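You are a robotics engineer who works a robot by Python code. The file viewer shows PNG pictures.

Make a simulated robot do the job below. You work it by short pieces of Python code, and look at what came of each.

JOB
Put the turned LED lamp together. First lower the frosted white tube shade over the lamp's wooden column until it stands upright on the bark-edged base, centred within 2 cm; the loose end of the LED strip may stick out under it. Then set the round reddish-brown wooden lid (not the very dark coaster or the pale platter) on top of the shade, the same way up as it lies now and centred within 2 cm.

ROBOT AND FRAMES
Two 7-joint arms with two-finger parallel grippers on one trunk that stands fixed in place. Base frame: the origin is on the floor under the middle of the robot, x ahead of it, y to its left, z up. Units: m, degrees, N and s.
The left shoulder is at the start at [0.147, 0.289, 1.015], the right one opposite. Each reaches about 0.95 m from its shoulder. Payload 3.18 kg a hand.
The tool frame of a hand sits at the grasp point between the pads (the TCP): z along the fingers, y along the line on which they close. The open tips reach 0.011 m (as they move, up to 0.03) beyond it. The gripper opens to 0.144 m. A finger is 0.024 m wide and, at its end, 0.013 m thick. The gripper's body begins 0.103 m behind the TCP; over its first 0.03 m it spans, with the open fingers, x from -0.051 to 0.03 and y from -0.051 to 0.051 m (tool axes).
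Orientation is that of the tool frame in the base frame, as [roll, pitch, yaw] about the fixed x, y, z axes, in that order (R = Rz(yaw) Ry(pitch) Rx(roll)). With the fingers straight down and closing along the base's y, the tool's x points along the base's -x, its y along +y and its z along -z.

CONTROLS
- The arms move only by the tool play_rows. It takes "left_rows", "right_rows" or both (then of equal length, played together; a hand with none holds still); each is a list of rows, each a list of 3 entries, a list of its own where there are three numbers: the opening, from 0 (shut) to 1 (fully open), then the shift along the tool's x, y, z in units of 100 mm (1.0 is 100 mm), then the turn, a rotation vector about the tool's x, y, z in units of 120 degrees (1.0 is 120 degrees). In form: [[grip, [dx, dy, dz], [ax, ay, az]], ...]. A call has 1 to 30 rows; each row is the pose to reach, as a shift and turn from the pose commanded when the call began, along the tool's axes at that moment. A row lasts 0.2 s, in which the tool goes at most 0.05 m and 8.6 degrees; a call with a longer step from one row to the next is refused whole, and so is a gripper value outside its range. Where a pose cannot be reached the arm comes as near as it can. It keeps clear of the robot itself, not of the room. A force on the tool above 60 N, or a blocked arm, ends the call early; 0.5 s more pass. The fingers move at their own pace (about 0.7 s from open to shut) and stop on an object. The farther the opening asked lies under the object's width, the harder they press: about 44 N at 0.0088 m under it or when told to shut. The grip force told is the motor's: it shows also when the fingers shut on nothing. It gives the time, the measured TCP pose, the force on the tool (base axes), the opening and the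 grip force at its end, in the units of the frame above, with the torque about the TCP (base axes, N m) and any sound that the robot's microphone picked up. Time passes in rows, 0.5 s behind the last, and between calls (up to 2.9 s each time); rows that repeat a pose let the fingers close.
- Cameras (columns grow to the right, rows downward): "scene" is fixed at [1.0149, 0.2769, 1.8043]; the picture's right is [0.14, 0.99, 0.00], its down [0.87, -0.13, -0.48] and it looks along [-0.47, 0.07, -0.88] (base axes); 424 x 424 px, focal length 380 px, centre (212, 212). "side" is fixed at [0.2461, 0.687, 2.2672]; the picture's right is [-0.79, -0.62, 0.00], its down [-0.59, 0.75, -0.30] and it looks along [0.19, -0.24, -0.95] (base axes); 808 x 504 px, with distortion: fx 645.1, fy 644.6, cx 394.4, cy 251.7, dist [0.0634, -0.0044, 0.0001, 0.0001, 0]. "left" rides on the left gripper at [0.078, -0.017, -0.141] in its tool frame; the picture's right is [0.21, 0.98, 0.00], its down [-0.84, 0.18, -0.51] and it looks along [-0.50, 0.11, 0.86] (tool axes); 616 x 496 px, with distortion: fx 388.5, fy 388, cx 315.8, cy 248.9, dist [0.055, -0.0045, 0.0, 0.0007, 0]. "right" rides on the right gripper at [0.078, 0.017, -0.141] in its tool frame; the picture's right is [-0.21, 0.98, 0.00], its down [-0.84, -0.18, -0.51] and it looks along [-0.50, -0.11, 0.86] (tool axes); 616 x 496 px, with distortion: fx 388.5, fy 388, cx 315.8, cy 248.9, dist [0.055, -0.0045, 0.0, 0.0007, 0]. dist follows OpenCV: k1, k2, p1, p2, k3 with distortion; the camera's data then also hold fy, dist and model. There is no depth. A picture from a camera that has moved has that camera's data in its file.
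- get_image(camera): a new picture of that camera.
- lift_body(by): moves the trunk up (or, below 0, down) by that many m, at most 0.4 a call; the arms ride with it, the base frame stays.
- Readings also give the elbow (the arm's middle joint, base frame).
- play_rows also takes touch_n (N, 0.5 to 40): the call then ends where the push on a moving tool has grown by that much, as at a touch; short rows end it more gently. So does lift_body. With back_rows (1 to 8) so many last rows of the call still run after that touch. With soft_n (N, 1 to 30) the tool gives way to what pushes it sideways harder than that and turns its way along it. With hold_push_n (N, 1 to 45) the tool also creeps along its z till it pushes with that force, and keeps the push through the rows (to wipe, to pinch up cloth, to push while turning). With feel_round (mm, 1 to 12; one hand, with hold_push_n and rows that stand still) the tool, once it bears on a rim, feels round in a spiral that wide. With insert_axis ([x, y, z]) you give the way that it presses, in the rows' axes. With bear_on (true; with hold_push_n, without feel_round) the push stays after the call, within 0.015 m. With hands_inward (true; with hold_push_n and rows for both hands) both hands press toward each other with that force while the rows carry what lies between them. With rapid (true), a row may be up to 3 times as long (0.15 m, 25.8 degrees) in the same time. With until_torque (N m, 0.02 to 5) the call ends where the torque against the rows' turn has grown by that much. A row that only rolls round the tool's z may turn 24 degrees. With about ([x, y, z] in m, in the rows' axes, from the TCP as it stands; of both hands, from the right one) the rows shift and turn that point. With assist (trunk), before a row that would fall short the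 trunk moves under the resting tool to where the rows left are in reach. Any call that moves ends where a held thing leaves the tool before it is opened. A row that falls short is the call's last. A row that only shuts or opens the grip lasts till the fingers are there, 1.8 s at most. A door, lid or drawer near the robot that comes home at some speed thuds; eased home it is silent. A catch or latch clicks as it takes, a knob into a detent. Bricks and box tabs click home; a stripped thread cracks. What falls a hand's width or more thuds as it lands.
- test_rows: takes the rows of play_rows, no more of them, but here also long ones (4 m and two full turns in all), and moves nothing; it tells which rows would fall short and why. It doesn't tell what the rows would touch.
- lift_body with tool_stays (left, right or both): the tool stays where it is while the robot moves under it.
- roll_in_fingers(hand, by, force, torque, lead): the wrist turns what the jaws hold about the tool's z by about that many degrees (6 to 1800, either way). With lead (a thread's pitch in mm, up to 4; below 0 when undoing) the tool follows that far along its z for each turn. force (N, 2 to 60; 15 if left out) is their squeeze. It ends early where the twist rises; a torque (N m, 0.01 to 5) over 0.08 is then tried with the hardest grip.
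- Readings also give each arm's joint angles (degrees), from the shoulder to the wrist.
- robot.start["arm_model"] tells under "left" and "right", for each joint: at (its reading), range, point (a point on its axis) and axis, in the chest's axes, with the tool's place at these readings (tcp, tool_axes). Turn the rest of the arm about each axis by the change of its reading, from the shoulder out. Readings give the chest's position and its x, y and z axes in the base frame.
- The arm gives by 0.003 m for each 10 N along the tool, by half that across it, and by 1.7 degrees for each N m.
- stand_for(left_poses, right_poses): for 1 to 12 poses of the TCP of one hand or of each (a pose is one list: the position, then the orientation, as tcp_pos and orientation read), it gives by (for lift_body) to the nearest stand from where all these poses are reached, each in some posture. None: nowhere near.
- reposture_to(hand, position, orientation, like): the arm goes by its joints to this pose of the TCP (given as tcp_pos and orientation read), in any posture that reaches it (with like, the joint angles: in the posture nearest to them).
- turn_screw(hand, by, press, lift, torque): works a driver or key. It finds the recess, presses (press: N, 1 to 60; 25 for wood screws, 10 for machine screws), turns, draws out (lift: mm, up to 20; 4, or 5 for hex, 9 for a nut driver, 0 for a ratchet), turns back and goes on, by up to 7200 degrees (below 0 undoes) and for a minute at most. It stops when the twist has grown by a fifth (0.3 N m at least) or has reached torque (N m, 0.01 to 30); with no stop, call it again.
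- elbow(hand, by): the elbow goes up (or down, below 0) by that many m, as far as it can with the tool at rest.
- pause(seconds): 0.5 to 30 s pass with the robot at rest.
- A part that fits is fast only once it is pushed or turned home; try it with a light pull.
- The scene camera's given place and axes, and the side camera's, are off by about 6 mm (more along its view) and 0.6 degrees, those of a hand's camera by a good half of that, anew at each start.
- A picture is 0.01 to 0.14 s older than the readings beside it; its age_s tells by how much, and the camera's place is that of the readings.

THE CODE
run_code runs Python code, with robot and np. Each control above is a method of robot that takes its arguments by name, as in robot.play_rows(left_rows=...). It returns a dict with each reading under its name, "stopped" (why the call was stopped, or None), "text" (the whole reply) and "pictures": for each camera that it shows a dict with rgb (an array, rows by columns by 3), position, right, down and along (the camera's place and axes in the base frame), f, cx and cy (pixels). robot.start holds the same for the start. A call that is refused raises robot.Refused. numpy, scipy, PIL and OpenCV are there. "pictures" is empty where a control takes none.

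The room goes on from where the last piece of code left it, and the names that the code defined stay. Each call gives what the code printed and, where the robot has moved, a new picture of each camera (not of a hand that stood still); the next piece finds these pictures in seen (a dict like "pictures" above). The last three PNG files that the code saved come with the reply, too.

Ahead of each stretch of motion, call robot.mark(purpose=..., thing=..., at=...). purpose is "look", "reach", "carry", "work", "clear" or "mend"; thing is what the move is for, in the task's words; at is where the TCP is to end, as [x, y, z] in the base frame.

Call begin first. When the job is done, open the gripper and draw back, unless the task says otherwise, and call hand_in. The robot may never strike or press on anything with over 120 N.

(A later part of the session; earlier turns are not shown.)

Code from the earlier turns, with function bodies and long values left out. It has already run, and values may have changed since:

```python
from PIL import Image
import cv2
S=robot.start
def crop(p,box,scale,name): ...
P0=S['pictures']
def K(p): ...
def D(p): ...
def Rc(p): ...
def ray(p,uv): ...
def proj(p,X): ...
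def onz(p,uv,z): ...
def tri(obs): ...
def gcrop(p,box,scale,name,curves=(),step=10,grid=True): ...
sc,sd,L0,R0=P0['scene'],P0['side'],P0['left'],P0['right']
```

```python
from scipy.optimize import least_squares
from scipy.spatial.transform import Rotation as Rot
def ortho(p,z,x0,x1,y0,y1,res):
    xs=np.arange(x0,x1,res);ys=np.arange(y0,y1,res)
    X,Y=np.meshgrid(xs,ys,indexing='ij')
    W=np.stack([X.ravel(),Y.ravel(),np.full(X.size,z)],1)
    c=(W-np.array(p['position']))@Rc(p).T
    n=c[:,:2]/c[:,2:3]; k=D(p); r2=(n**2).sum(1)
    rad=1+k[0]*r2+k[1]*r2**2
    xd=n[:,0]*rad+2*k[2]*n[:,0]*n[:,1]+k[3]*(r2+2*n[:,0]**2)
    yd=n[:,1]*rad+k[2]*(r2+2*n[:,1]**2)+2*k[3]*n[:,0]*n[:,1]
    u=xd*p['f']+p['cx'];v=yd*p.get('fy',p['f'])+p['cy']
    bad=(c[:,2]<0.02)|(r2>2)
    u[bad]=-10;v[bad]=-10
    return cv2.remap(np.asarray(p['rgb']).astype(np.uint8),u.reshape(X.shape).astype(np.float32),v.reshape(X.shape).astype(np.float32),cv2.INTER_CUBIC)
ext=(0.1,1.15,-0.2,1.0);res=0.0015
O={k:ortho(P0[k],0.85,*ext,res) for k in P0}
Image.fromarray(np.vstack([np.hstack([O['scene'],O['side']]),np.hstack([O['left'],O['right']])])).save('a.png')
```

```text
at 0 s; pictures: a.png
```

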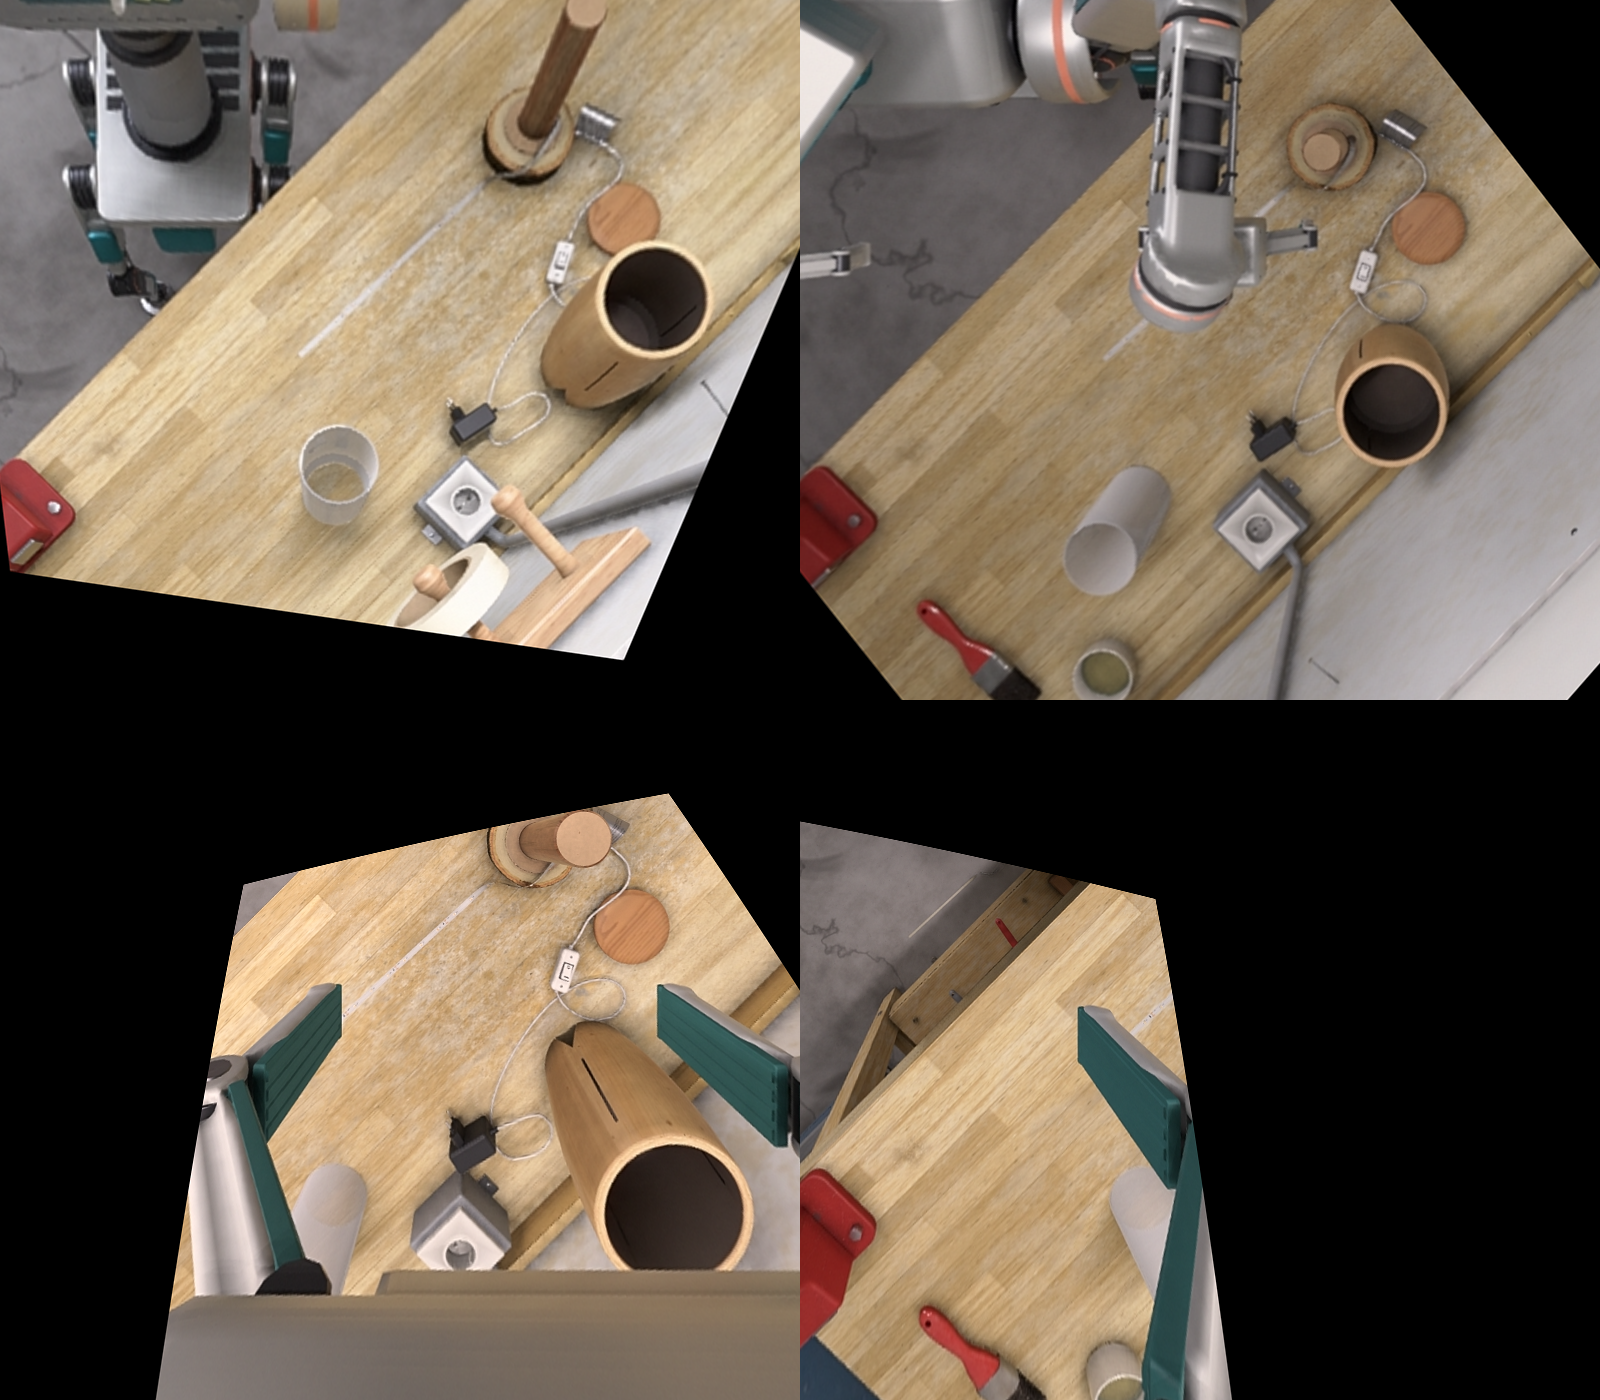

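```python
def hp(im):
    g=cv2.cvtColor(im,cv2.COLOR_RGB2GRAY).astype(np.float32)
    g=np.log(g+10)
    return cv2.GaussianBlur(g,(0,0),1.2)-cv2.GaussianBlur(g,(0,0),6)
def woodmask(im):
    h=cv2.cvtColor(cv2.GaussianBlur(im,(0,0),1.5),cv2.COLOR_RGB2HSV)
    return (h[...,0]>=14)&(h[...,0]<=27)&(h[...,1]>35)&(h[...,2]>90)
def matches(pa,pb,z,ext,res,w=26,s=12,step=26,thr=0.6):
    A=ortho(pa,z,*ext,res);B=ortho(pb,z,*ext,res)
    a,b=hp(A),hp(B);ma,mb=woodmask(A),woodmask(B);out=[]
    for i in range(w+s,a.shape[0]-w-s,step):
        for j in range(w+s,a.shape[1]-w-s,step):
            if ma[i-w:i+w,j-w:j+w].mean()<0.97 or mb[i-w:i+w,j-w:j+w].mean()<0.95: continue
            r=cv2.matchTemplate(b[i-w-s:i+w+s,j-w-s:j+w+s],a[i-w:i+w,j-w:j+w],cv2.TM_CCOEFF_NORMED)
            ii,jj=np.unravel_index(r.argmax(),r.shape)
            if r.max()<thr or min(ii,jj)<1 or max(ii,jj)>2*s-1: continue
            q=r[ii-1:ii+2,jj-1:jj+2]
            g=np.array([(q[2,1]-q[0,1])/2,(q[1,2]-q[1,0])/2])
            H=np.array([[q[2,1]+q[0,1]-2*q[1,1],(q[2,2]+q[0,0]-q[0,2]-q[2,0])/4],[0,q[1,2]+q[1,0]-2*q[1,1]]]);H[1,0]=H[0,1]
            ev=np.linalg.eigvalsh(-H)
            if ev[0]<0.008: continue
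            d=-np.linalg.solve(H,g)
            if np.abs(d).max()>1: continue
            Xa=np.array([ext[0]+i*res,ext[2]+j*res,z]);Xb=Xa+np.array([ii-s+d[0],jj-s+d[1],0])*res
            out.append((proj(pa,Xa)[0],proj(pb,Xb)[0],Xa,Xb-Xa))
    return out
names=['scene','side','left','right']
M={}
for i in range(4):
    for j in range(i+1,4):
        M[(names[i],names[j])]=matches(P0[names[i]],P0[names[j]],0.85,ext,res)
        m=M[(names[i],names[j])]
        print(names[i],names[j],len(m),np.median([x[3] for x in m],0) if m else None)
def adj(p,v):
    q=dict(p);R=Rc(p);dR=Rot.from_rotvec(v[3:6]).as_matrix()
    R2=dR@R
    q['position']=np.array(p['position'])+R.T@v[:3];q['right'],q['down'],q['along']=R2
    return q
def rays(p,uv):
    n=cv2.undistortPoints(np.array(uv,float).reshape(-1,1,2),K(p),D(p))[:,0]
    d=np.c_[n,np.ones(len(n))]@Rc(p);return np.array(p['position'],float),d/np.linalg.norm(d,axis=1,keepdims=True)
def onzs(p,uv,z):
    o,d=rays(p,uv);return o+d*((z-o[2])/d[:,2])[:,None]
pts=[{'scene':(291,100.5),'side':(395,391.3),'left':(300+610/3.5-.5,157/3.5-.5)},
     {'scene':(309.7,196.3),'side':(312.3,362.3),'left':(395,201.3)},
     {'scene':(285.8,304.3),'side':(250.3,223),'left':(250.3,361)},
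     {'scene':(268,332.8),'side':(247.8,188.3),'left':(210.3,381.5)},
     {'scene':(292.5,329),'side':(230.2,207.3),'left':(245.5,387.3)},
     {'scene':(33.8,372),'side':(394.6,36.3),'right':(302.8,381.8)},
     {'side':(327.5,35.8),'right':(371.7,421)},
     {'side':(463,25.3),'right':(211.8,352.3)},
     {'scene':(211.5,318.2),'side':(282.8,126.2)}]
sig={'scene':[.004,.004,.007]+[np.radians(.4)]*3,'side':[.004,.004,.007]+[np.radians(.4)]*3,'left':[.002,.002,.004]+[np.radians(.25)]*3,'right':[.002,.002,.004]+[np.radians(.25)]*3}
def resid(x):
    C={n:adj(P0[n],x[6*i:6*i+6]) for i,n in enumerate(names)};z=x[24];r=[]
    for i,n in enumerate(names): r+=list(x[6*i:6*i+6]/sig[n])
    for (a,b),m in M.items():
        if m: r+=list(((onzs(C[a],[t[0] for t in m],z)-onzs(C[b],[t[1] for t in m],z))[:,:2]/0.0015).ravel())
    for pt in pts:
        X,_=tri([(C[n],uv) for n,uv in pt.items()])
        for n,uv in pt.items(): r+=list((proj(C[n],X)[0]-uv)/0.6)
    return np.array(r)
x0=np.zeros(25);x0[24]=.85
sol=least_squares(resid,x0,loss='soft_l1',x_scale=0.003)
x=sol.x;print('zt',x[24]);C0={n:adj(P0[n],x[6*i:6*i+6]) for i,n in enumerate(names)};CAL={n:x[6*i:6*i+6] for i,n in enumerate(names)}
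for n in names: print(n,np.round(CAL[n][:3]*1000,1),np.round(np.degrees(CAL[n][3:]),2))
print(np.median(np.abs(sol.fun[24:])),np.sqrt(np.diag(np.linalg.inv(sol.jac.T@sol.jac)))[24])
for pt in pts: 
    X,e=tri([(C0[n],uv) for n,uv in pt.items()]);print(np.round(X,4),np.round(e,4))
```

```text
scene side 103 [0.00637113 0.00556843 0.        ]
scene left 49 [8.66671170e-06 4.85079198e-03 0.00000000e+00]
scene right 69 [0.00833848 0.00596846 0.        ]
side left 40 [-0.00468127 -0.00355263  0.        ]
side right 74 [0.00126615 0.00074088 0.        ]
left right 4 [0.00135833 0.00668933 0.        ]
zt 0.8587531581303763
scene [ 2.  -5.8 -5.9] [-0.1  -0.19 -0.08]
side [0.5 0.1 4.6] [ 0.04 -0.25 -0.04]
left [-1.1  2.3 -1.2] [-0.13 -0.15  0.21]
right [ 0.2 -2.2  5.3] [-0.08 -0.22 -0.35]
0.15373921133913596 0.004713581556238804
[0.3105 0.5951 1.0724] [0.0006 0.0006 0.0005]
[0.497  0.6409 0.8769] [0.0001 0.0003 0.0003]
[0.7991 0.4915 0.9085] [0.0002 0.0004 0.0004]
[0.8581 0.4338 0.9102] [0.0008 0.0012 0.0008]
[0.858  0.492  0.9113] [0.0003 0.0006 0.0004]
[ 0.8598 -0.1054  0.8785] [0.0001 0.0005 0.0005]
[ 0.9955 -0.006   0.8721] [0.0003 0.0003]
[ 0.7343 -0.2169  0.9073] [0.0008 0.0008]
[0.8363 0.3063 1.0417] [0.0003 0.0003]
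at 0 s; pictures: none, as the robot has not moved
```

```python
def circ(c,r,n=72):
    t=np.linspace(0,2*np.pi,n,endpoint=False);return np.c_[c[0]+r*np.cos(t),c[1]+r*np.sin(t),np.full(n,c[2])]
def fitcirc(obs,x0,fixz=None):
    def f(x):
        z=x[2] if fixz is None else fixz
        r=[]
        for p,uv in obs:
            W=onzs(p,uv,z);r+=list(np.hypot(W[:,0]-x[0],W[:,1]-x[1])-x[3])
        return np.array(r+[1e-6*(x[2]-x0[2])])
    s=least_squares(f,x0,x_scale=0.01);x=s.x.copy()
    if fixz is not None:x[2]=fixz
    return np.round(x,4),round(float(np.sqrt((s.fun**2).mean())),5)
def cp(pts,box,s): return [(box[0]+x/s-.5,box[1]+y/s-.5) for x,y in pts]
sc,sd,L0,R0=[C0[n] for n in names]
tt=[(sc,cp([(420,143),(180,385),(662,390),(420,632),(250,215),(590,215),(250,560),(590,560)],(170,280),10)),
    (sd,cp([(365,98),(139,295),(552,270),(345,472),(210,155),(490,150),(200,420),(485,420)],(245,95),9))]
print('tube top',fitcirc(tt,[.836,.306,1.04,.047]))
tb=[(sc,cp([(420,772),(300,730),(540,735)],(170,280),10)),
    (sd,cp([(455,795),(643,625),(600,730),(340,760),(540,775)],(245,95),9)),
    (L0,cp([(410,147),(250,205),(600,200),(735,365),(690,270)],(90,300),9)),
    (R0,cp([(147,345),(200,245),(300,182),(420,152)],(500,280),7))]
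print('tube bot',fitcirc(tb,[.836,.306,.857,.047]))
lid=[(sc,cp([(710,606),(576,720),(866,745),(640,822),(810,645)],(245,85),8)),
     (sd,cp([(220,312),(62,475),(205,638),(110,355),(105,595),(325,595),(320,350)],(270,340),6)),
     (L0,cp([(690,443),(795,550),(610,730),(485,615),(745,660),(520,695),(765,480),(500,555)],(300,0),3.5))]
print('lid',fitcirc(lid,[.435,.738,.87,.055]))
col=[(sc,cp([(372,76),(301,128),(443,128),(372,180)],(245,85),8)),
     (sd,cp([(752,230),(675,312),(829,312),(752,392)],(270,340),6)),
     (L0,cp([(645,13),(740,125),(575,303),(479,190),(530,65),(690,245),(715,45),(505,272)],(300,0),3.5))]
print('col',fitcirc(col,[.31,.595,1.07,.023]))
bs=[(sc,cp([(107,490),(443,500),(270,632),(160,395),(150,580),(400,590)],(245,85),8)),
     (sd,cp([(750,170),(562,360),(928,350),(745,550),(880,228),(875,490),(610,485),(615,230)],(270,340),6)),
     (L0,cp([(172,140),(190,230),(360,360),(470,328),(240,298),(203,10)],(300,0),3.5))]
print('base',fitcirc(bs,[.31,.595,.88,.065]))
inner=[(sc,cp([(172,480),(280,560),(385,500),(200,530)],(245,85),8)),
     (sd,cp([(745,495),(862,370),(830,460),(660,455)],(270,340),6)),
     (L0,cp([(250,150),(275,240),(360,291),(275,40)],(300,0),3.5))]
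print('inner',fitcirc(inner,[.31,.595,.88,.04]))
cb=[(sc,cp([(222,465),(290,516),(245,502),(340,500)],(245,85),8)),
     (sd,cp([(750,436),(810,405),(700,415)],(270,340),6)),
     (L0,cp([(314,140),(335,195),(345,60),(400,25)],(300,0),3.5))]
print('colbot',fitcirc(cb,[.31,.595,.88,.024]))
```

```text
tube top (array([0.8353, 0.3064, 1.0434, 0.0481]), 0.00035)
tube bot (array([0.8353, 0.3068, 0.8613, 0.049 ]), 0.00051)
lid (array([0.4335, 0.7365, 0.8704, 0.0543]), 0.00092)
col (array([0.3112, 0.5949, 1.0731, 0.0232]), 0.00037)
base (array([0.3127, 0.5935, 0.8826, 0.0638]), 0.0012)
inner (array([0.3116, 0.5946, 0.8947, 0.0428]), 0.00168)
colbot (array([0.3106, 0.5952, 0.8986, 0.025 ]), 0.00028)
at 0 s; pictures: none, as the robot has not moved
```

```python
cv=[(circ([.3112,.5949,1.0731],.0232),(255,0,0)),(circ([.3127,.5935,.8826],.0638),(0,255,0)),(circ([.3116,.5946,.8947],.0428),(0,0,255)),(circ([.3106,.5952,.8986],.025),(255,255,0)),(circ([.4335,.7365,.8704],.0543),(0,255,255))]
gcrop(L0,(330,0,550,220),5,'a.png',cv)
gcrop(L0,(330,0,450,120),9,'b.png')
gcrop(sc,(245,85,365,205),8,'c.png',cv)
```

```text
at 0 s; pictures: a.png, b.png, c.png
```

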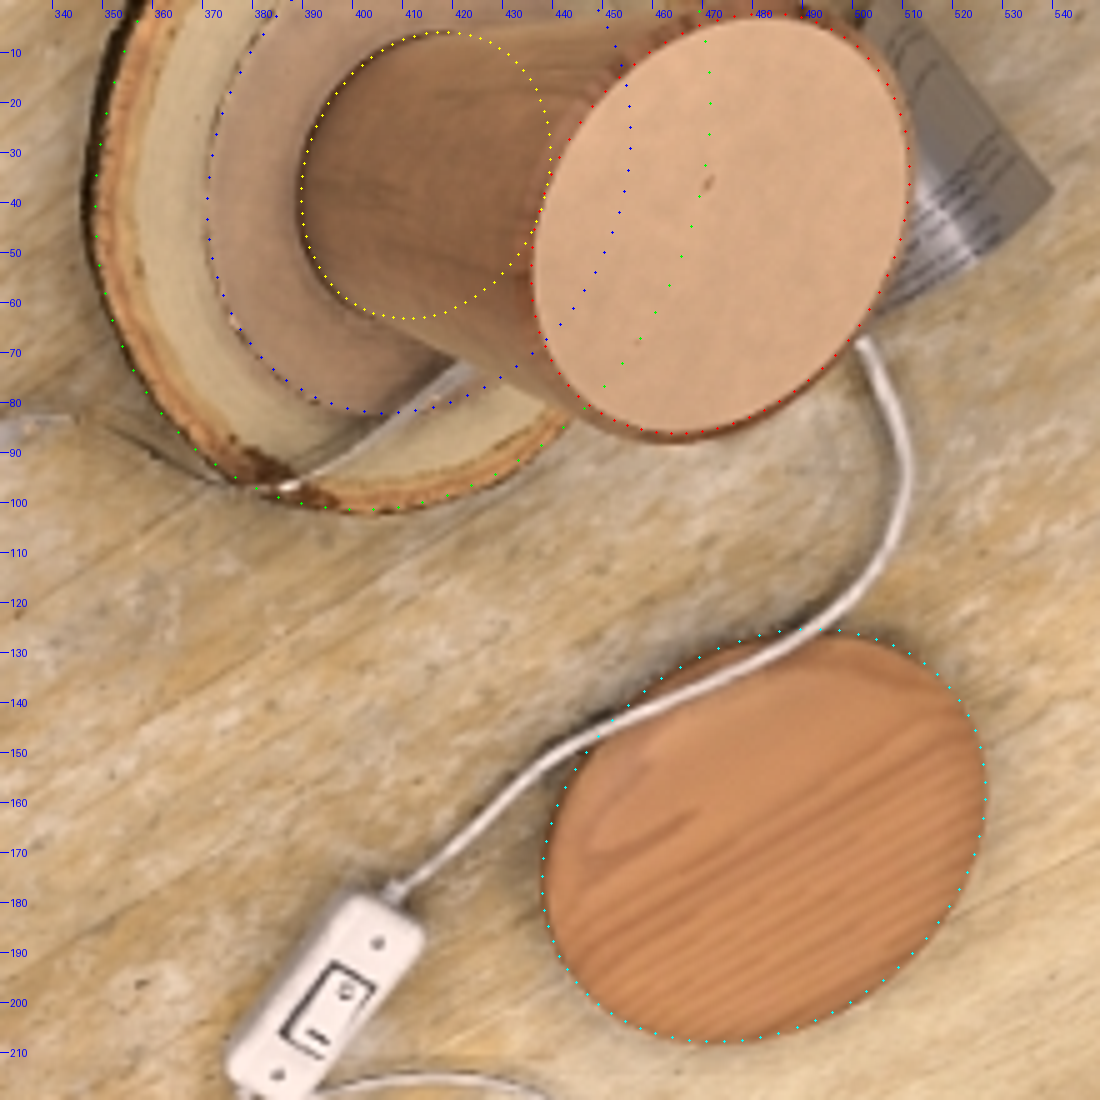

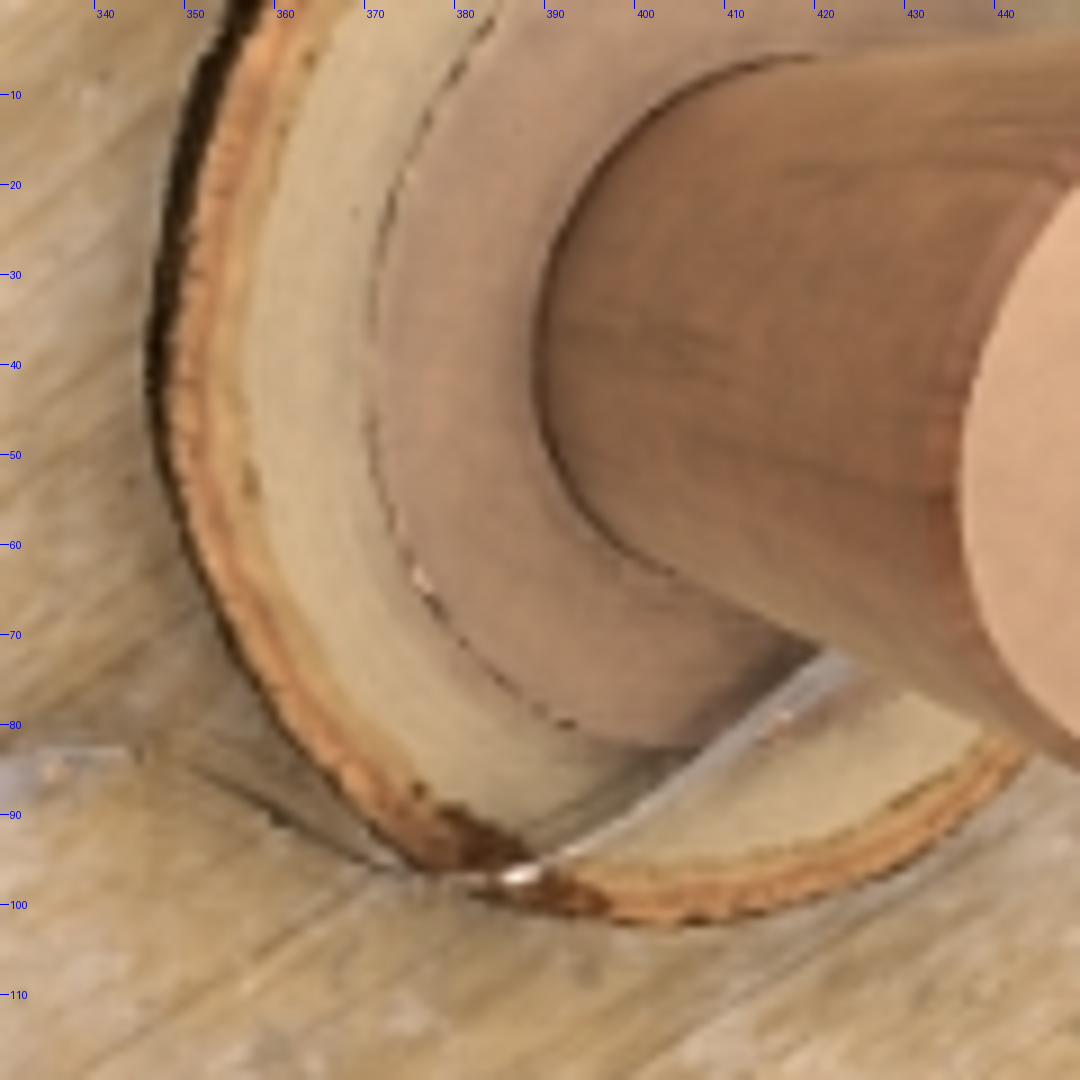

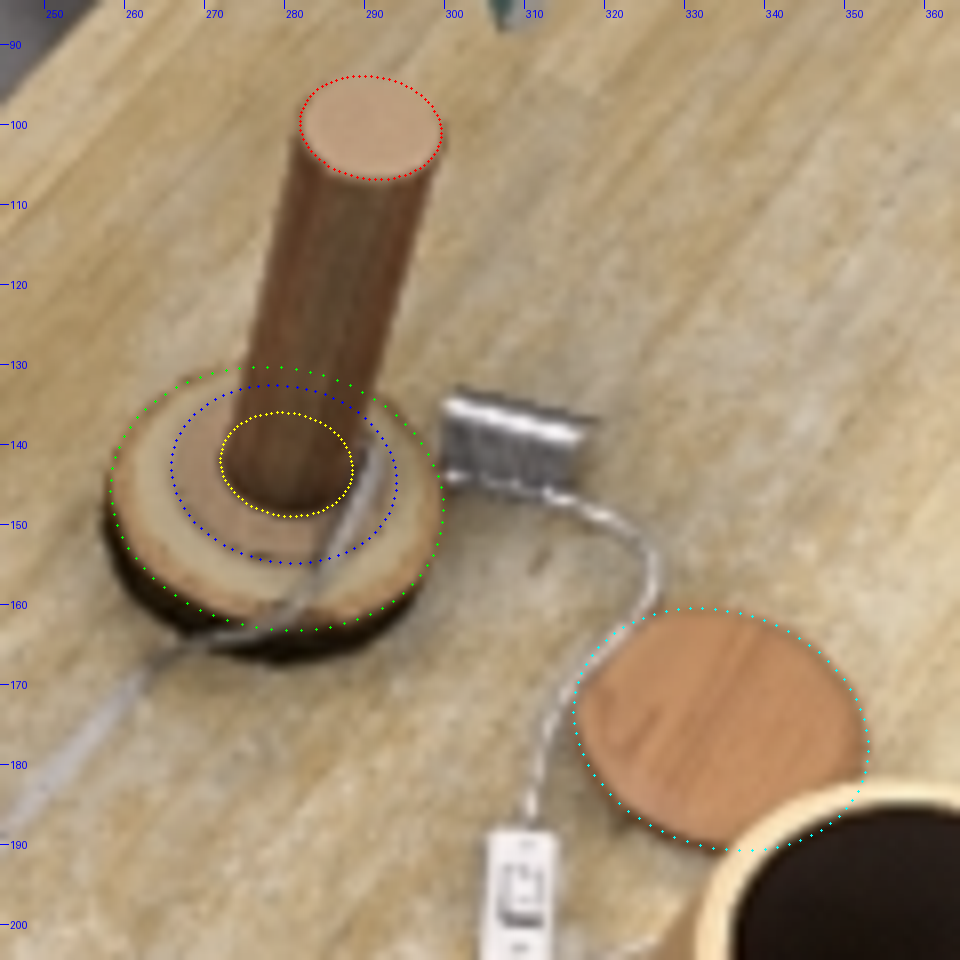

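```python
from scipy.interpolate import splprep,splev
def dense(pts,n=400):
    t,_=splprep(np.array(pts).T,s=0,k=2);return np.array(splev(np.linspace(0,1,n),t)).T
cabL=cp([(862,340),(895,410),(906,475),(885,555),(820,622),(740,668),(650,706),(550,760),(470,830),(400,885)],(330,0),5)
cabS=cp([(530,618),(450,628),(395,603),(368,550),(361,470),(361,400),(350,335),(325,270),(305,222)],(270,340),6)
cabC=cp([(555,497),(620,520),(654,565),(645,610),(600,655),(565,700),(545,745),(530,810)],(245,85),8)
dS,dC=dense(cabS),dense(cabC)
for uv in cabL:
    best=[]
    for z in np.arange(.85,.93,.001):
        X=onz(L0,uv,z);e1=np.linalg.norm(dS-proj(sd,X),axis=1).min();e2=np.linalg.norm(dC-proj(sc,X),axis=1).min()
        best.append((e1**2+e2**2,z,X,e1,e2))
    b=min(best,key=lambda t:t[0]);print(np.round(b[2],4),round(b[3],2),round(b[4],2),'dist to lid c',round(np.hypot(*(b[2][:2]-[.4335,.7365])),4))
print('strip')
stL=cp([(840,660),(760,720),(680,785),(600,840),(520,877),(400,870),(280,820),(130,752),(40,770)],(330,0),9)
stS=cp([(705,445),(665,400),(645,340),(632,280),(627,232),(650,190),(700,160),(722,130),(718,50)],(270,340),6)
stC=cp([(368,440),(373,465),(350,520),(320,575),(290,615),(240,635),(180,650),(140,685),(80,755)],(245,85),8)
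dS,dC=dense(stS),dense(stC)
for uv in stL:
    best=[]
    for z in np.arange(.85,.95,.001):
        X=onz(L0,uv,z);e1=np.linalg.norm(dS-proj(sd,X),axis=1).min();e2=np.linalg.norm(dC-proj(sc,X),axis=1).min()
        best.append((e1**2+e2**2,z,X,e1,e2))
    b=min(best,key=lambda t:t[0]);print(np.round(b[2],4),round(b[3],2),round(b[4],2),'r',round(np.hypot(*(b[2][:2]-[.311,.595])),4))
# vase rim
v=[(sc,cp([(660,361),(582,425),(780,470),(700,532),(610,495)],(150,70),3.2)),(sd,cp([(130,582),(28,680),(225,670),(120,772)],(180,60),2.6)),(L0,cp([(940,588),(722,745),(780,640),(1050,612)],(130,160),3.2))]
print('vase rim',fitcirc(v,[.6,.7,1.1,.06]))
print('peg',tri([(sc,(316,324)),(sd,(168,56))]), tri([(sc,(281,385)),(sd,(162,11))]))
```

```text
[0.3201 0.7086 0.868 ] 0.35 0.3 dist to lid c 0.1168
[0.3318 0.7217 0.87  ] 0.44 0.67 dist to lid c 0.1027
[0.3439 0.7292 0.873 ] 0.08 0.12 dist to lid c 0.0899
[0.3607 0.7313 0.876 ] 0.07 0.15 dist to lid c 0.073
[0.3776 0.7231 0.877 ] 0.07 0.26 dist to lid c 0.0575
[0.3915 0.7098 0.876 ] 0.15 0.1 dist to lid c 0.0498
[0.4045 0.6929 0.875 ] 0.23 0.27 dist to lid c 0.0524
[0.4229 0.6757 0.871 ] 0.28 0.15 dist to lid c 0.0618
[0.4446 0.6633 0.869 ] 0.15 0.2 dist to lid c 0.074
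[0.4623 0.6508 0.869 ] 1.59 2.17 dist to lid c 0.0904
strip
[0.3407 0.6136 0.907 ] 0.09 0.07 r 0.0351
[0.3488 0.6075 0.904 ] 0.09 0.11 r 0.0398
[0.3575 0.6007 0.904 ] 0.07 0.1 r 0.0468
[0.3655 0.594  0.901 ] 0.1 0.09 r 0.0545
[0.3721 0.5868 0.896 ] 0.34 0.21 r 0.0617
[0.3757 0.5738 0.886 ] 0.24 0.08 r 0.068
[0.3741 0.5584 0.879 ] 1.21 0.23 r 0.0729
[0.3715 0.5387 0.869 ] 1.22 0.25 r 0.0826
[0.3766 0.5283 0.864 ] 1.54 0.54 r 0.0936
vase rim (array([0.6433, 0.6818, 1.0562, 0.0698]), 0.00074)
peg (array([0.92748355, 0.41974597, 1.33429314]), [0.0031501183281358227, 0.00315011832813577]) (array([0.98978376, 0.36244983, 1.33854943]), [0.0006678893672877448, 0.0006678893672877957])
at 0 s; pictures: none, as the robot has not moved
```

```python
AM=S['arm_model']['left']
def fk(q,st=S,full=False):
    Rr=np.eye(3);t=np.zeros(3);P=[]
    for i in range(7):
        a=np.array(AM['axis'][i]);a/=np.linalg.norm(a);p=np.array(AM['point'][i])
        P.append(Rr@p+t)
        Ri=Rot.from_rotvec(a*np.radians(q[i]-AM['at'][i])).as_matrix()
        t=Rr@(p-Ri@p)+t;Rr=Rr@Ri
    Cx=np.array(st['chest axes']).T;c=np.array(st['chest position'])
    T=np.array(AM['tool_axes']).T
    pos=Cx@(Rr@np.array(AM['tcp'])+t)+c;R=Cx@Rr@T
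    if full: return pos,R,np.array([Cx@p+c for p in P])
    return pos,R
print(fk(S['left_joint angles'],full=True))
def Rt(yaw,tilt):
    # fingers lean by tilt towards azimuth yaw; camera on the side the fingers point away from when yaw=0 (as at start)
    return Rot.from_euler('z',yaw,degrees=True).as_matrix()@Rot.from_euler('y',-tilt,degrees=True).as_matrix()@np.diag([-1.,1,-1])
def eul(R): return Rot.from_matrix(R).as_euler('xyz',degrees=True)
def Rof(e): return Rot.from_euler('xyz',e,degrees=True).as_matrix()
cur_p=np.array(S['left_tcp_pos']);cur_R=Rof(S['left_orientation'])
def row(p0,R0_,p,R,g):
    return [float(g),[float(v) for v in R0_.T@(np.array(p)-p0)/0.1],[float(v) for v in np.degrees(Rot.from_matrix(R0_.T@R).as_rotvec())/120]]
for tilt in (0,15,25,35):
    for yaw in (0,):
        R=Rt(yaw,tilt)
        rows=[row(cur_p,cur_R,[.78,.32,1.13],R,1),row(cur_p,cur_R,[.835,.306,1.005],R,1),row(cur_p,cur_R,[.76,.32,1.1],R,1),row(cur_p,cur_R,[.5,.45,1.25],R,1),row(cur_p,cur_R,[.311,.595,1.26],R,1),row(cur_p,cur_R,[.311,.595,1.04],R,1)]
        print(tilt,yaw,robot.test_rows(left_rows=rows)['text'])
```

```text
(array([0.39207066, 0.51231482, 1.21346216]), array([[-9.99978155e-01, -5.22085662e-04,  4.45391089e-04],
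       [-5.39055624e-04,  9.99999895e-01,  7.19987822e-04],
       [-4.45799073e-04,  6.90939821e-04, -9.99977771e-01]]), array([[0.14583576, 0.217208  , 1.014742  ],
       [0.14580656, 0.290208  , 1.014742  ],
       [0.12006072, 0.3501476 , 1.1022913 ],
       [0.08982608, 0.48901496, 1.31603718],
       [0.17971918, 0.50816919, 1.3799372 ],
       [0.39198661, 0.51220904, 1.46440658],
       [0.39201904, 0.51225409, 1.40946597]]))
0 0 left hand would fall short: row 1, 2, 3, 4, 5 (row 1: joint 2, 6 at its end (1 is at the shoulder); short by 0.136 m and 0.0 degrees; another posture of the arm reaches the last pose; with assist the robot looks for a place from which the rows are in reach)
15 0 left hand would fall short: row 1, 2, 3 (row 1: joint 2 at its end (1 is at the shoulder); short by 0.062 m and 4.0 degrees; another posture of the arm reaches the last pose; with assist the robot looks for a place from which the rows are in reach)
25 0 left hand would fall short: row 2 (row 2: joint 2, 7 at its end (1 is at the shoulder); short by 0.023 m and 2.0 degrees; another posture of the arm reaches the last pose; with assist the robot looks for a place from which the rows are in reach)
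35 0 every row is in reach
at 0 s; pictures: scene, side
```

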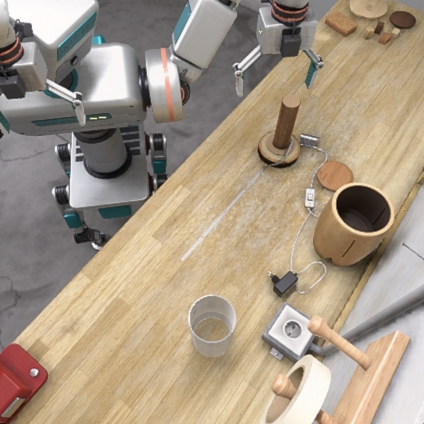

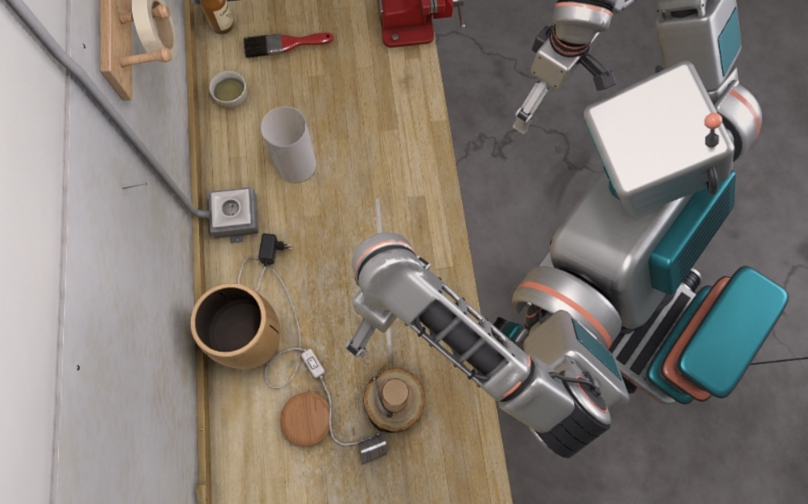

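```python
def toolpts(st,h,pts):
    return np.array(st[h+'_tcp_pos'])+np.array(pts)@Rof(st[h+'_orientation']).T
cv=[(toolpts(S,'right',[[0.078,0.017,-0.141]]),(255,0,0)),(toolpts(S,'right',[[0,0,z] for z in np.arange(-.25,0.001,.01)]),(0,255,0)),(toolpts(S,'right',[[x,0,-.141] for x in np.arange(0,0.13,.01)]),(0,255,255)),(toolpts(S,'right',[[0,.072,.011],[0,-.072,.011]]),(255,0,0))]
gcrop(sd,(500,0,640,140),7,'a.png',cv)
cv2_=[(toolpts(S,'left',[[0.078,-0.017,-0.141]]),(255,0,0)),(toolpts(S,'left',[[0,0,z] for z in np.arange(-.25,0.001,.01)]),(0,255,0)),(toolpts(S,'left',[[0,.072,.011],[0,-.072,.011]]),(255,0,0))]
gcrop(sc,(215,0,345,110),7,'b.png',cv2_)
lo=np.array(AM['range'])[:,0];hi=np.array(AM['range'])[:,1]
def ik(p,R,q0,st=S,w=0.00002):
    def f(q):
        a,b=fk(q,st);return np.r_[a-p,0.2*Rot.from_matrix(b@R.T).as_rotvec(),w*(q-q0)]
    s=least_squares(f,np.clip(q0,lo+.01,hi-.01),bounds=(lo,hi));return s.x,np.linalg.norm(s.fun[:6])
def track(way,q0,st=S,n=8):
    q=np.array(q0,float);p,R=fk(q,st)
    for (p1,R1) in way:
        e=0
        for k in range(1,n+1):
            pp=p+(np.array(p1)-p)*k/n;RR=R@Rot.from_rotvec(Rot.from_matrix(R.T@R1).as_rotvec()*k/n).as_matrix()
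            q,er=ik(pp,RR,q,st);e=max(e,er)
        p,R=np.array(p1),R1;print(np.round(p,3),np.round(q),round(e,4),'elbow',np.round(fk(q,st,True)[2][3],2))
for tilt,y0,y1 in((35,0,0),(35,0,30),(40,0,30),(30,0,30)):
    print(tilt,y0,y1)
    track([([.76,.32,1.11],Rt(y0,tilt)),([.835,.306,1.0],Rt(y0,tilt)),([.76,.32,1.1],Rt(y0,tilt)),([.311,.595,1.26],Rt(y1,tilt)),([.311,.595,1.04],Rt(y1,tilt)),([.28,.58,1.15],Rt(y1,tilt)),([.4335,.7365,1.1],Rt(60,0)),([.4335,.7365,.88],Rt(60,0)),([.4335,.7365,1.13],Rt(60,0)),([.311,.595,1.1],Rt(60,0))],S['left_joint angles'])
```

```text
35 0 0
[0.76 0.32 1.11] [ -6. 147.  47.  72. -78.  85. 172.] 0.042 elbow [0.34 0.47 1.27]
[0.835 0.306 1.   ] [ -65.  147.  128.   79. -164.  120.  172.] 0.0438 elbow [0.46 0.47 1.02]
[0.76 0.32 1.1 ] [ -52.  141.  125.   86. -161.  134.  168.] 0.0005 elbow [0.44 0.5  1.08]
[0.311 0.595 1.26 ] [  77.  119.   16.   89. -133.  164.  113.] 0.0 elbow [0.03 0.61 1.16]
[0.311 0.595 1.04 ] [ 148.  119.  -54.  124. -131.  150.  128.] 0.0 elbow [0.   0.62 0.95]
[0.28 0.58 1.15] [ 116.  116.  -17.  111. -131.  162.  121.] 0.0 elbow [-0.    0.62  1.05]
[0.434 0.736 1.1  ] [  31.  117.   15.   63. -144.  162.  149.] 0.0 elbow [0.17 0.61 1.19]
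[0.434 0.736 0.88 ] [ 141.   98.  -91.   89. -152.  146.  172.] 0.0001 elbow [0.13 0.66 1.01]
[0.434 0.736 1.13 ] [  28.  122.   15.   57. -143.  164.  143.] 0.0001 elbow [0.18 0.6  1.21]
[0.311 0.595 1.1  ] [  74.  125.  -12.  104. -128.  164.  170.] 0.0 elbow [0.02 0.59 1.18]
35 0 30
[0.76 0.32 1.11] [ -6. 147.  47.  72. -78.  85. 172.] 0.042 elbow [0.34 0.47 1.27]
[0.835 0.306 1.   ] [ -65.  147.  128.   79. -164.  120.  172.] 0.0438 elbow [0.46 0.47 1.02]
[0.76 0.32 1.1 ] [ -52.  141.  125.   86. -161.  134.  168.] 0.0005 elbow [0.44 0.5  1.08]
[0.311 0.595 1.26 ] [  74.  123.   18.   97. -142.  164.  140.] 0.0 elbow [0.02 0.59 1.18]
[0.311 0.595 1.04 ] [ 138.  118.  -46.  134. -144.  155.  157.] 0.0 elbow [-0.    0.62  0.98]
[0.28 0.58 1.15] [ 105.  119.   -8.  120. -140.  163.  148.] 0.0 elbow [-0.01  0.61  1.08]
[0.434 0.736 1.1  ] [  32.  118.   13.   63. -140.  158.  151.] 0.0 elbow [0.16 0.61 1.19]
[0.434 0.736 0.88 ] [ 141.   98.  -91.   89. -152.  146.  172.] 0.0001 elbow [0.13 0.66 1.01]
[0.434 0.736 1.13 ] [  28.  122.   15.   57. -143.  164.  143.] 0.0001 elbow [0.18 0.6  1.21]
[0.311 0.595 1.1  ] [  74.  125.  -12.  104. -128.  164.  170.] 0.0 elbow [0.02 0.59 1.18]
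40 0 30
[0.76 0.32 1.11] [  3. 147.  32.  80. -61.  67. 172.] 0.0501 elbow [0.3  0.47 1.29]
[0.835 0.306 1.   ] [-15. 147.  37.  74. -59.  55. 172.] 0.0598 elbow [0.38 0.47 1.23]
[0.76 0.32 1.1 ] [  4. 147.  30.  82. -58.  63. 172.] 0.0591 elbow [0.3  0.48 1.29]
[0.311 0.595 1.26 ] [ 81. 147.  -8. 101. -89. 112. 166.] 0.0516 elbow [-0.08  0.49  1.22]
[0.311 0.595 1.04 ] [ 131.  126.  -43.  137. -126.  131.  172.] 0.0 elbow [-0.05  0.6   0.99]
[0.28 0.58 1.15] [ 108.  125.  -12.  123. -121.  141.  164.] 0.0 elbow [-0.05  0.59  1.08]
[0.434 0.736 1.1  ] [  34.  124.    2.   63. -119.  144.  161.] 0.0 elbow [0.16 0.59 1.22]
[0.434 0.736 0.88 ] [ 141.   98.  -91.   89. -152.  146.  172.] 0.0001 elbow [0.13 0.66 1.01]
[0.434 0.736 1.13 ] [  28.  122.   15.   57. -143.  164.  143.] 0.0001 elbow [0.18 0.6  1.21]
[0.311 0.595 1.1  ] [  74.  125.  -12.  104. -128.  164.  170.] 0.0 elbow [0.02 0.59 1.18]
30 0 30
[0.76 0.32 1.11] [ -41.  141.  110.   79. -145.  128.  172.] 0.0217 elbow [0.42 0.5  1.13]
[0.835 0.306 1.   ] [ -59.  147.  121.   74. -157.  119.  172.] 0.0019 elbow [0.46 0.47 1.05]
[0.76 0.32 1.1 ] [ -47.  142.  117.   80. -154.  133.  168.] 0.0 elbow [0.43 0.49 1.11]
[0.311 0.595 1.26 ] [  71.  127.   15.   94. -138.  164.  138.] 0.0 elbow [0.02 0.58 1.2 ]
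[0.311 0.595 1.04 ] [ 131.  117.  -43.  131. -143.  156.  156.] 0.0 elbow [-0.    0.62  1.  ]
[0.28 0.58 1.15] [ 100.  121.   -7.  117. -138.  164.  147.] 0.0 elbow [-0.02  0.61  1.1 ]
[0.434 0.736 1.1  ] [  32.  118.   13.   63. -139.  157.  152.] 0.0 elbow [0.16 0.61 1.19]
[0.434 0.736 0.88 ] [ 141.   98.  -91.   89. -152.  146.  172.] 0.0001 elbow [0.13 0.66 1.01]
[0.434 0.736 1.13 ] [  28.  122.   15.   57. -143.  164.  143.] 0.0001 elbow [0.18 0.6  1.21]
[0.311 0.595 1.1  ] [  74.  125.  -12.  104. -128.  164.  170.] 0.0 elbow [0.02 0.59 1.18]
at 0 s; pictures: a.png, b.png
```

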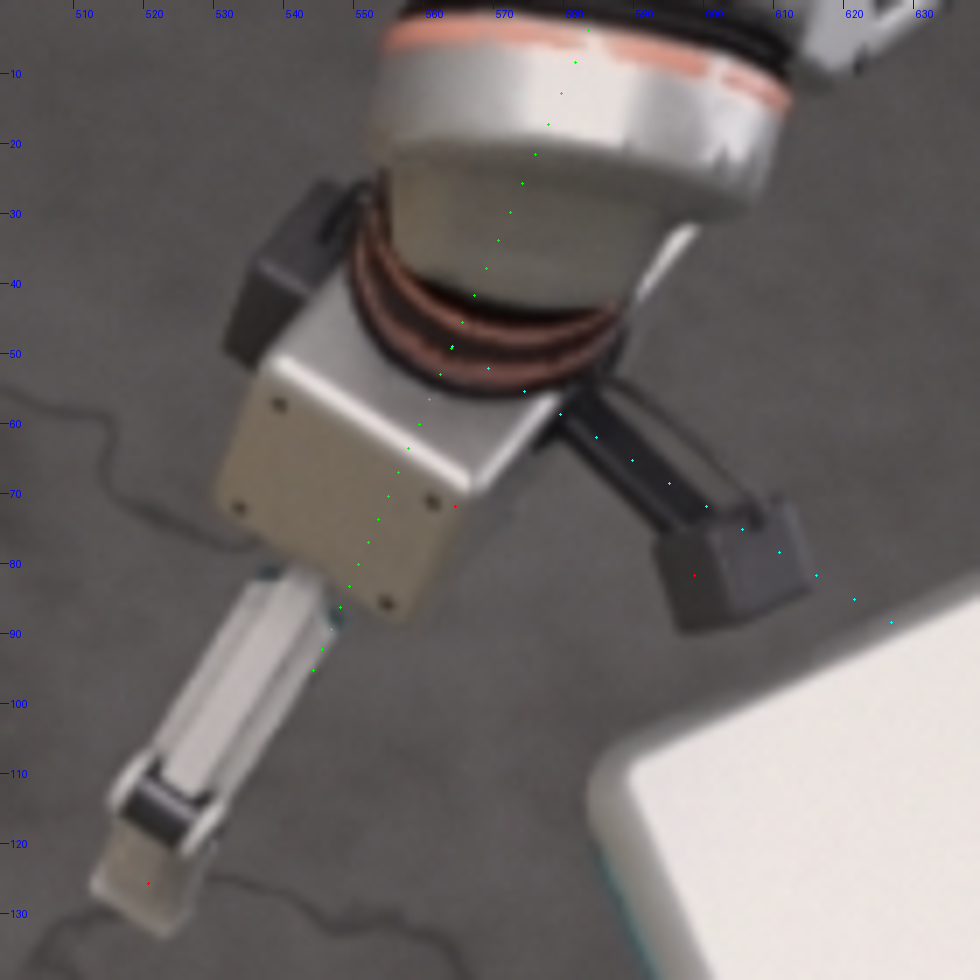

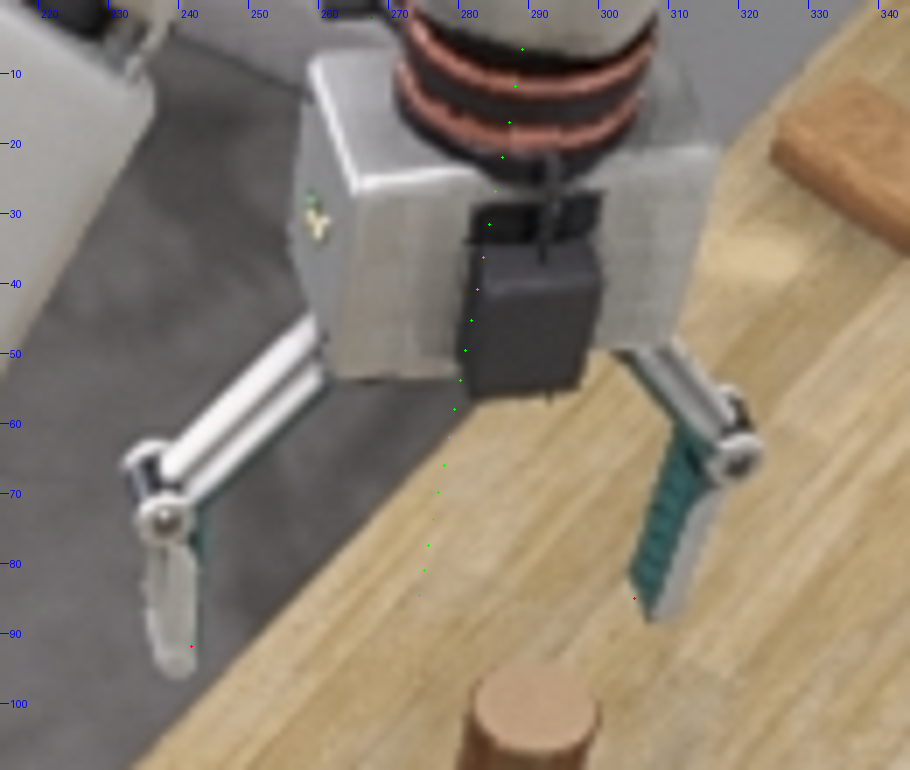

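```python
def margin(p,R,q0,st=S,iters=1):
    # best joint margin (deg) on the self-motion branch near q0
    from scipy.optimize import minimize
    def con(x):
        a,b=fk(x[:7],st);return np.r_[a-p,0.2*Rot.from_matrix(b@R.T).as_rotvec()]*100
    q,_=ik(p,R,np.array(q0,float),st)
    s=minimize(lambda x:-x[7]*0.1+1e-5*((x[:7]-q)**2).sum(),np.r_[q,0],constraints=[{'type':'eq','fun':con},{'type':'ineq','fun':lambda x:np.r_[x[:7]-lo-x[7],hi-x[:7]-x[7]]}],method='SLSQP',options={'maxiter':80})
    return s.x[:7],s.x[7],np.abs(con(s.x)).max()
for tilt in (20,25,30,35):
    for yaw in (0,-15,-30):
        q,m,e=margin(np.array([.835,.306,1.005]),Rt(yaw,tilt),[-40,135,110,70,-140,120,150])
        R=Rt(yaw,tilt);g=np.array([.835,.306,1.005])
        rows=[row(cur_p,cur_R,g-R[:,2]*.11,R,1),row(cur_p,cur_R,g,R,1)]
        print(tilt,yaw,np.round(q),round(m,1),round(e,3),np.round(fk(q,S,True)[2][3],2),robot.test_rows(left_rows=rows)['text'][:130])
```

```text
20 0 [ -42.  151.   91.   57. -126.  111.  173.] -4.2 0.0 [0.46 0.44 1.13] left hand would fall short: row 1, 2 (row 1: joint 2 at its end (1 is at the shoulder); short by 0.051 m and 2.0 degrees; another 
20 -15 [ -41.  150.   89.   56. -118.  107.  157.] -3.0 0.0 [0.45 0.45 1.13] left hand would fall short: row 1, 2 (row 1: joint 2 at its end (1 is at the shoulder); short by 0.036 m and 2.0 degrees; another 
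20 -30 [ -41.  150.   89.   51. -113.  107.  139.] -3.2 0.0 [0.46 0.44 1.13] left hand would fall short: row 1, 2 (row 1: joint 2 at its end (1 is at the shoulder); short by 0.039 m and 3.0 degrees; another 
25 0 [ -50.  148.  107.   66. -143.  115.  173.] -1.3 0.0 [0.46 0.46 1.09] left hand would fall short: row 1, 2 (row 1: joint 2, 7 at its end (1 is at the shoulder); short by 0.004 m and 0.0 degrees; anoth
25 -15 [ -42.  146.   91.   64. -119.  101.  164.] 1.5 0.0 [0.44 0.47 1.12] every row is in reach
25 -30 [ -42.  145.   91.   59. -112.  101.  145.] 1.5 0.0 [0.45 0.47 1.12] every row is in reach
30 0 [ -58.  147.  120.   73. -156.  119.  172.] -0.3 0.0 [0.47 0.46 1.05] every row is in reach
30 -15 [ -48.  142.  102.   71. -127.  101.  167.] 4.9 0.0 [0.44 0.49 1.09] every row is in reach
30 -30 [ -43.  141.   92.   66. -109.   93.  151.] 5.8 0.0 [0.43 0.49 1.11] every row is in reach
35 0 [ -64.  147.  128.   79. -164.  120.  172.] -0.3 0.0 [0.46 0.47 1.02] every row is in reach
35 -15 [ -59.  141.  118.   77. -141.  105.  166.] 5.8 0.0 [0.45 0.5  1.05] every row is in reach
35 -30 [ -44.  137.   92.   72. -107.   86.  156.] 9.7 0.0 [0.42 0.51 1.11] every row is in reach
at 0 s; pictures: scene, side
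```

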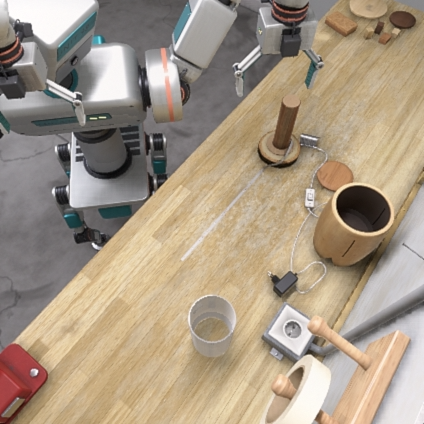

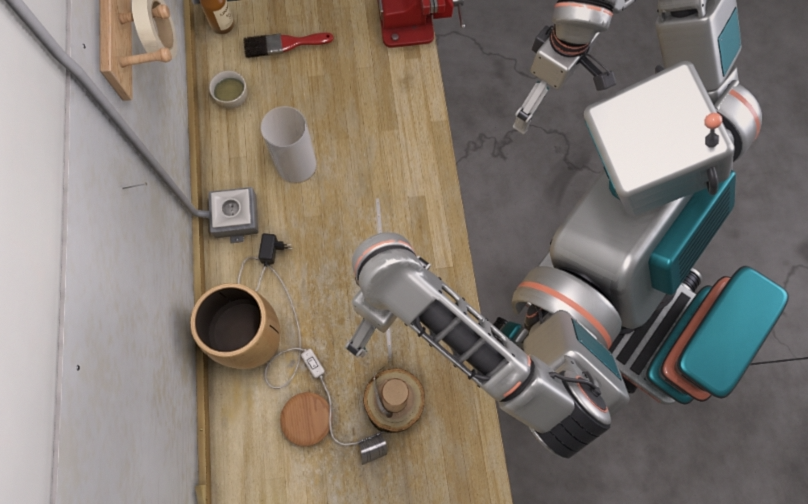

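```python
from scipy.interpolate import CubicSpline,PchipInterpolator
from scipy.spatial.transform import RotationSpline,Slerp
def path(p0,R0_,g0,way,vmax=0.04,wmax=6.5,n=None,nmin=3):
    # way: list of (pos,R,grip); smooth curve through them, eased at both ends
    P=np.array([p0]+[w[0] for w in way],float);Rs=[R0_]+[w[1] for w in way];G=[g0]+[w[2] for w in way]
    rv=np.array([Rot.from_matrix(R0_.T@R).as_rotvec() for R in Rs])
    s=np.r_[0,np.cumsum(np.maximum(np.linalg.norm(np.diff(P,axis=0),axis=1)/vmax,np.degrees(np.linalg.norm(np.diff(rv,axis=0),axis=1))/wmax)+1e-6)]
    fp,fr,fg=[PchipInterpolator(s,a) for a in (P,rv,np.array(G))]
    u=np.linspace(0,s[-1],600)
    c=np.maximum(np.linalg.norm(np.diff(fp(u),axis=0),axis=1)/vmax,np.degrees(np.linalg.norm(np.diff(fr(u),axis=0),axis=1))/wmax)
    c=np.r_[0,np.cumsum(c+1e-9)]
    if n is None: n=max(nmin,int(np.ceil(c[-1]+2.5)))
    t=np.linspace(0,1,1000);a=min(0.5,2.5/n)
    v=np.minimum(1,np.minimum(t,1-t)/a);e=np.cumsum(v);e=(e-e[0])/(e[-1]-e[0])
    uu=np.interp(np.interp(np.arange(1,n+1)/n,t,e)*c[-1],c,u)
    return [(fp(k),R0_@Rot.from_rotvec(fr(k)).as_matrix(),float(np.clip(fg(k),0,1))) for k in uu]
def rows_of(p0,R0_,poses): return [row(p0,R0_,*x) for x in poses]
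def segd(a,b,c,zt,r):
    t=np.linspace(0,1,30)[:,None];P=a+(b-a)*t
    dh=np.maximum(np.hypot(P[:,0]-c[0],P[:,1]-c[1])-r,0);dz=np.maximum(P[:,2]-zt,0)
    return np.hypot(dh,dz).min()
COL=np.array([.311,.595])
def armclear(q,st,zt=1.073,r=.025):
    p,R,J=fk(q,st,True);sh=J[1];ax=(J[2]-sh)/np.linalg.norm(J[2]-sh);up=sh+ax*0.364
    fa=(J[4]-J[5])/np.linalg.norm(J[4]-J[5]);fe=J[5]+fa*((J[3]-J[5])@fa)
    return min(segd(sh,up,COL,zt,r),segd(fe,J[5],COL,zt,r),segd(up,fe,COL,zt,r))
def sim(poses,q0,st,zt=1.073,r=.025,every=2):
    q=np.array(q0,float)
    for i,(p,R,g) in enumerate(poses):
        q,e=ik(p,R,q,st)
        if i%every==0 or i==len(poses)-1: print(i,np.round(p,3),np.round(q),round(e,4),'elb',np.round(fk(q,st,True)[2][3],2),'clr',round(armclear(q,st,zt,r),3))
    return q
cmd_p=cur_p.copy();cmd_R=cur_R.copy();cmd_g=1.0
RG=Rt(-30,35);G=np.array([.8353,.3065,1.012]);PRE=G-RG[:,2]*0.10
poses=path(cmd_p,cmd_R,1,[(PRE,RG,1)])
print(len(poses),robot.test_rows(left_rows=rows_of(cmd_p,cmd_R,poses))['text'])
q=sim(poses,S['left_joint angles'],S)
q=sim(path(PRE,RG,1,[(G,RG,1)]),q,S)
```

```text
14 every row is in reach
0 [0.4   0.508 1.211] [ 44. 146.   4.  85. -91. 144. 123.] 0.0 elb [0.09 0.49 1.31] clr 0.277
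2 [0.453 0.484 1.195] [ 38. 140.  13.  86. -87. 134. 135.] 0.0 elb [0.13 0.52 1.3 ] clr 0.254
4 [0.521 0.453 1.174] [ 29. 137.  23.  87. -81. 120. 145.] 0.0 elb [0.17 0.53 1.29] clr 0.227
6 [0.59  0.423 1.154] [ 20. 136.  30.  86. -77. 107. 150.] 0.0 elb [0.21 0.53 1.28] clr 0.204
8 [0.658 0.392 1.133] [ 10. 136.  36.  83. -74.  94. 153.] 0.0 elb [0.26 0.53 1.27] clr 0.184
10 [0.726 0.362 1.112] [ -0. 138.  42.  79. -70.  83. 152.] 0.0 elb [0.3  0.52 1.25] clr 0.167
12 [0.779 0.338 1.096] [ -8. 141.  46.  74. -68.  75. 150.] 0.0 elb [0.34 0.5  1.24] clr 0.158
13 [0.786 0.335 1.094] [ -9. 141.  47.  73. -67.  74. 149.] 0.0 elb [0.34 0.5  1.24] clr 0.157
0 [0.788 0.334 1.089] [-10. 141.  47.  73. -67.  73. 150.] 0.0 elb [0.35 0.5  1.24] clr 0.156
2 [0.811 0.321 1.053] [-14. 142.  47.  73. -67.  68. 152.] 0.0 elb [0.37 0.49 1.22] clr 0.151
4 [0.832 0.308 1.017] [-19. 144.  48.  71. -66.  64. 153.] 0.0 elb [0.39 0.48 1.21] clr 0.149
5 [0.835 0.306 1.012] [-20. 144.  48.  71. -66.  63. 153.] 0.0 elb [0.39 0.48 1.21] clr 0.149
at 0 s; pictures: scene, side
```

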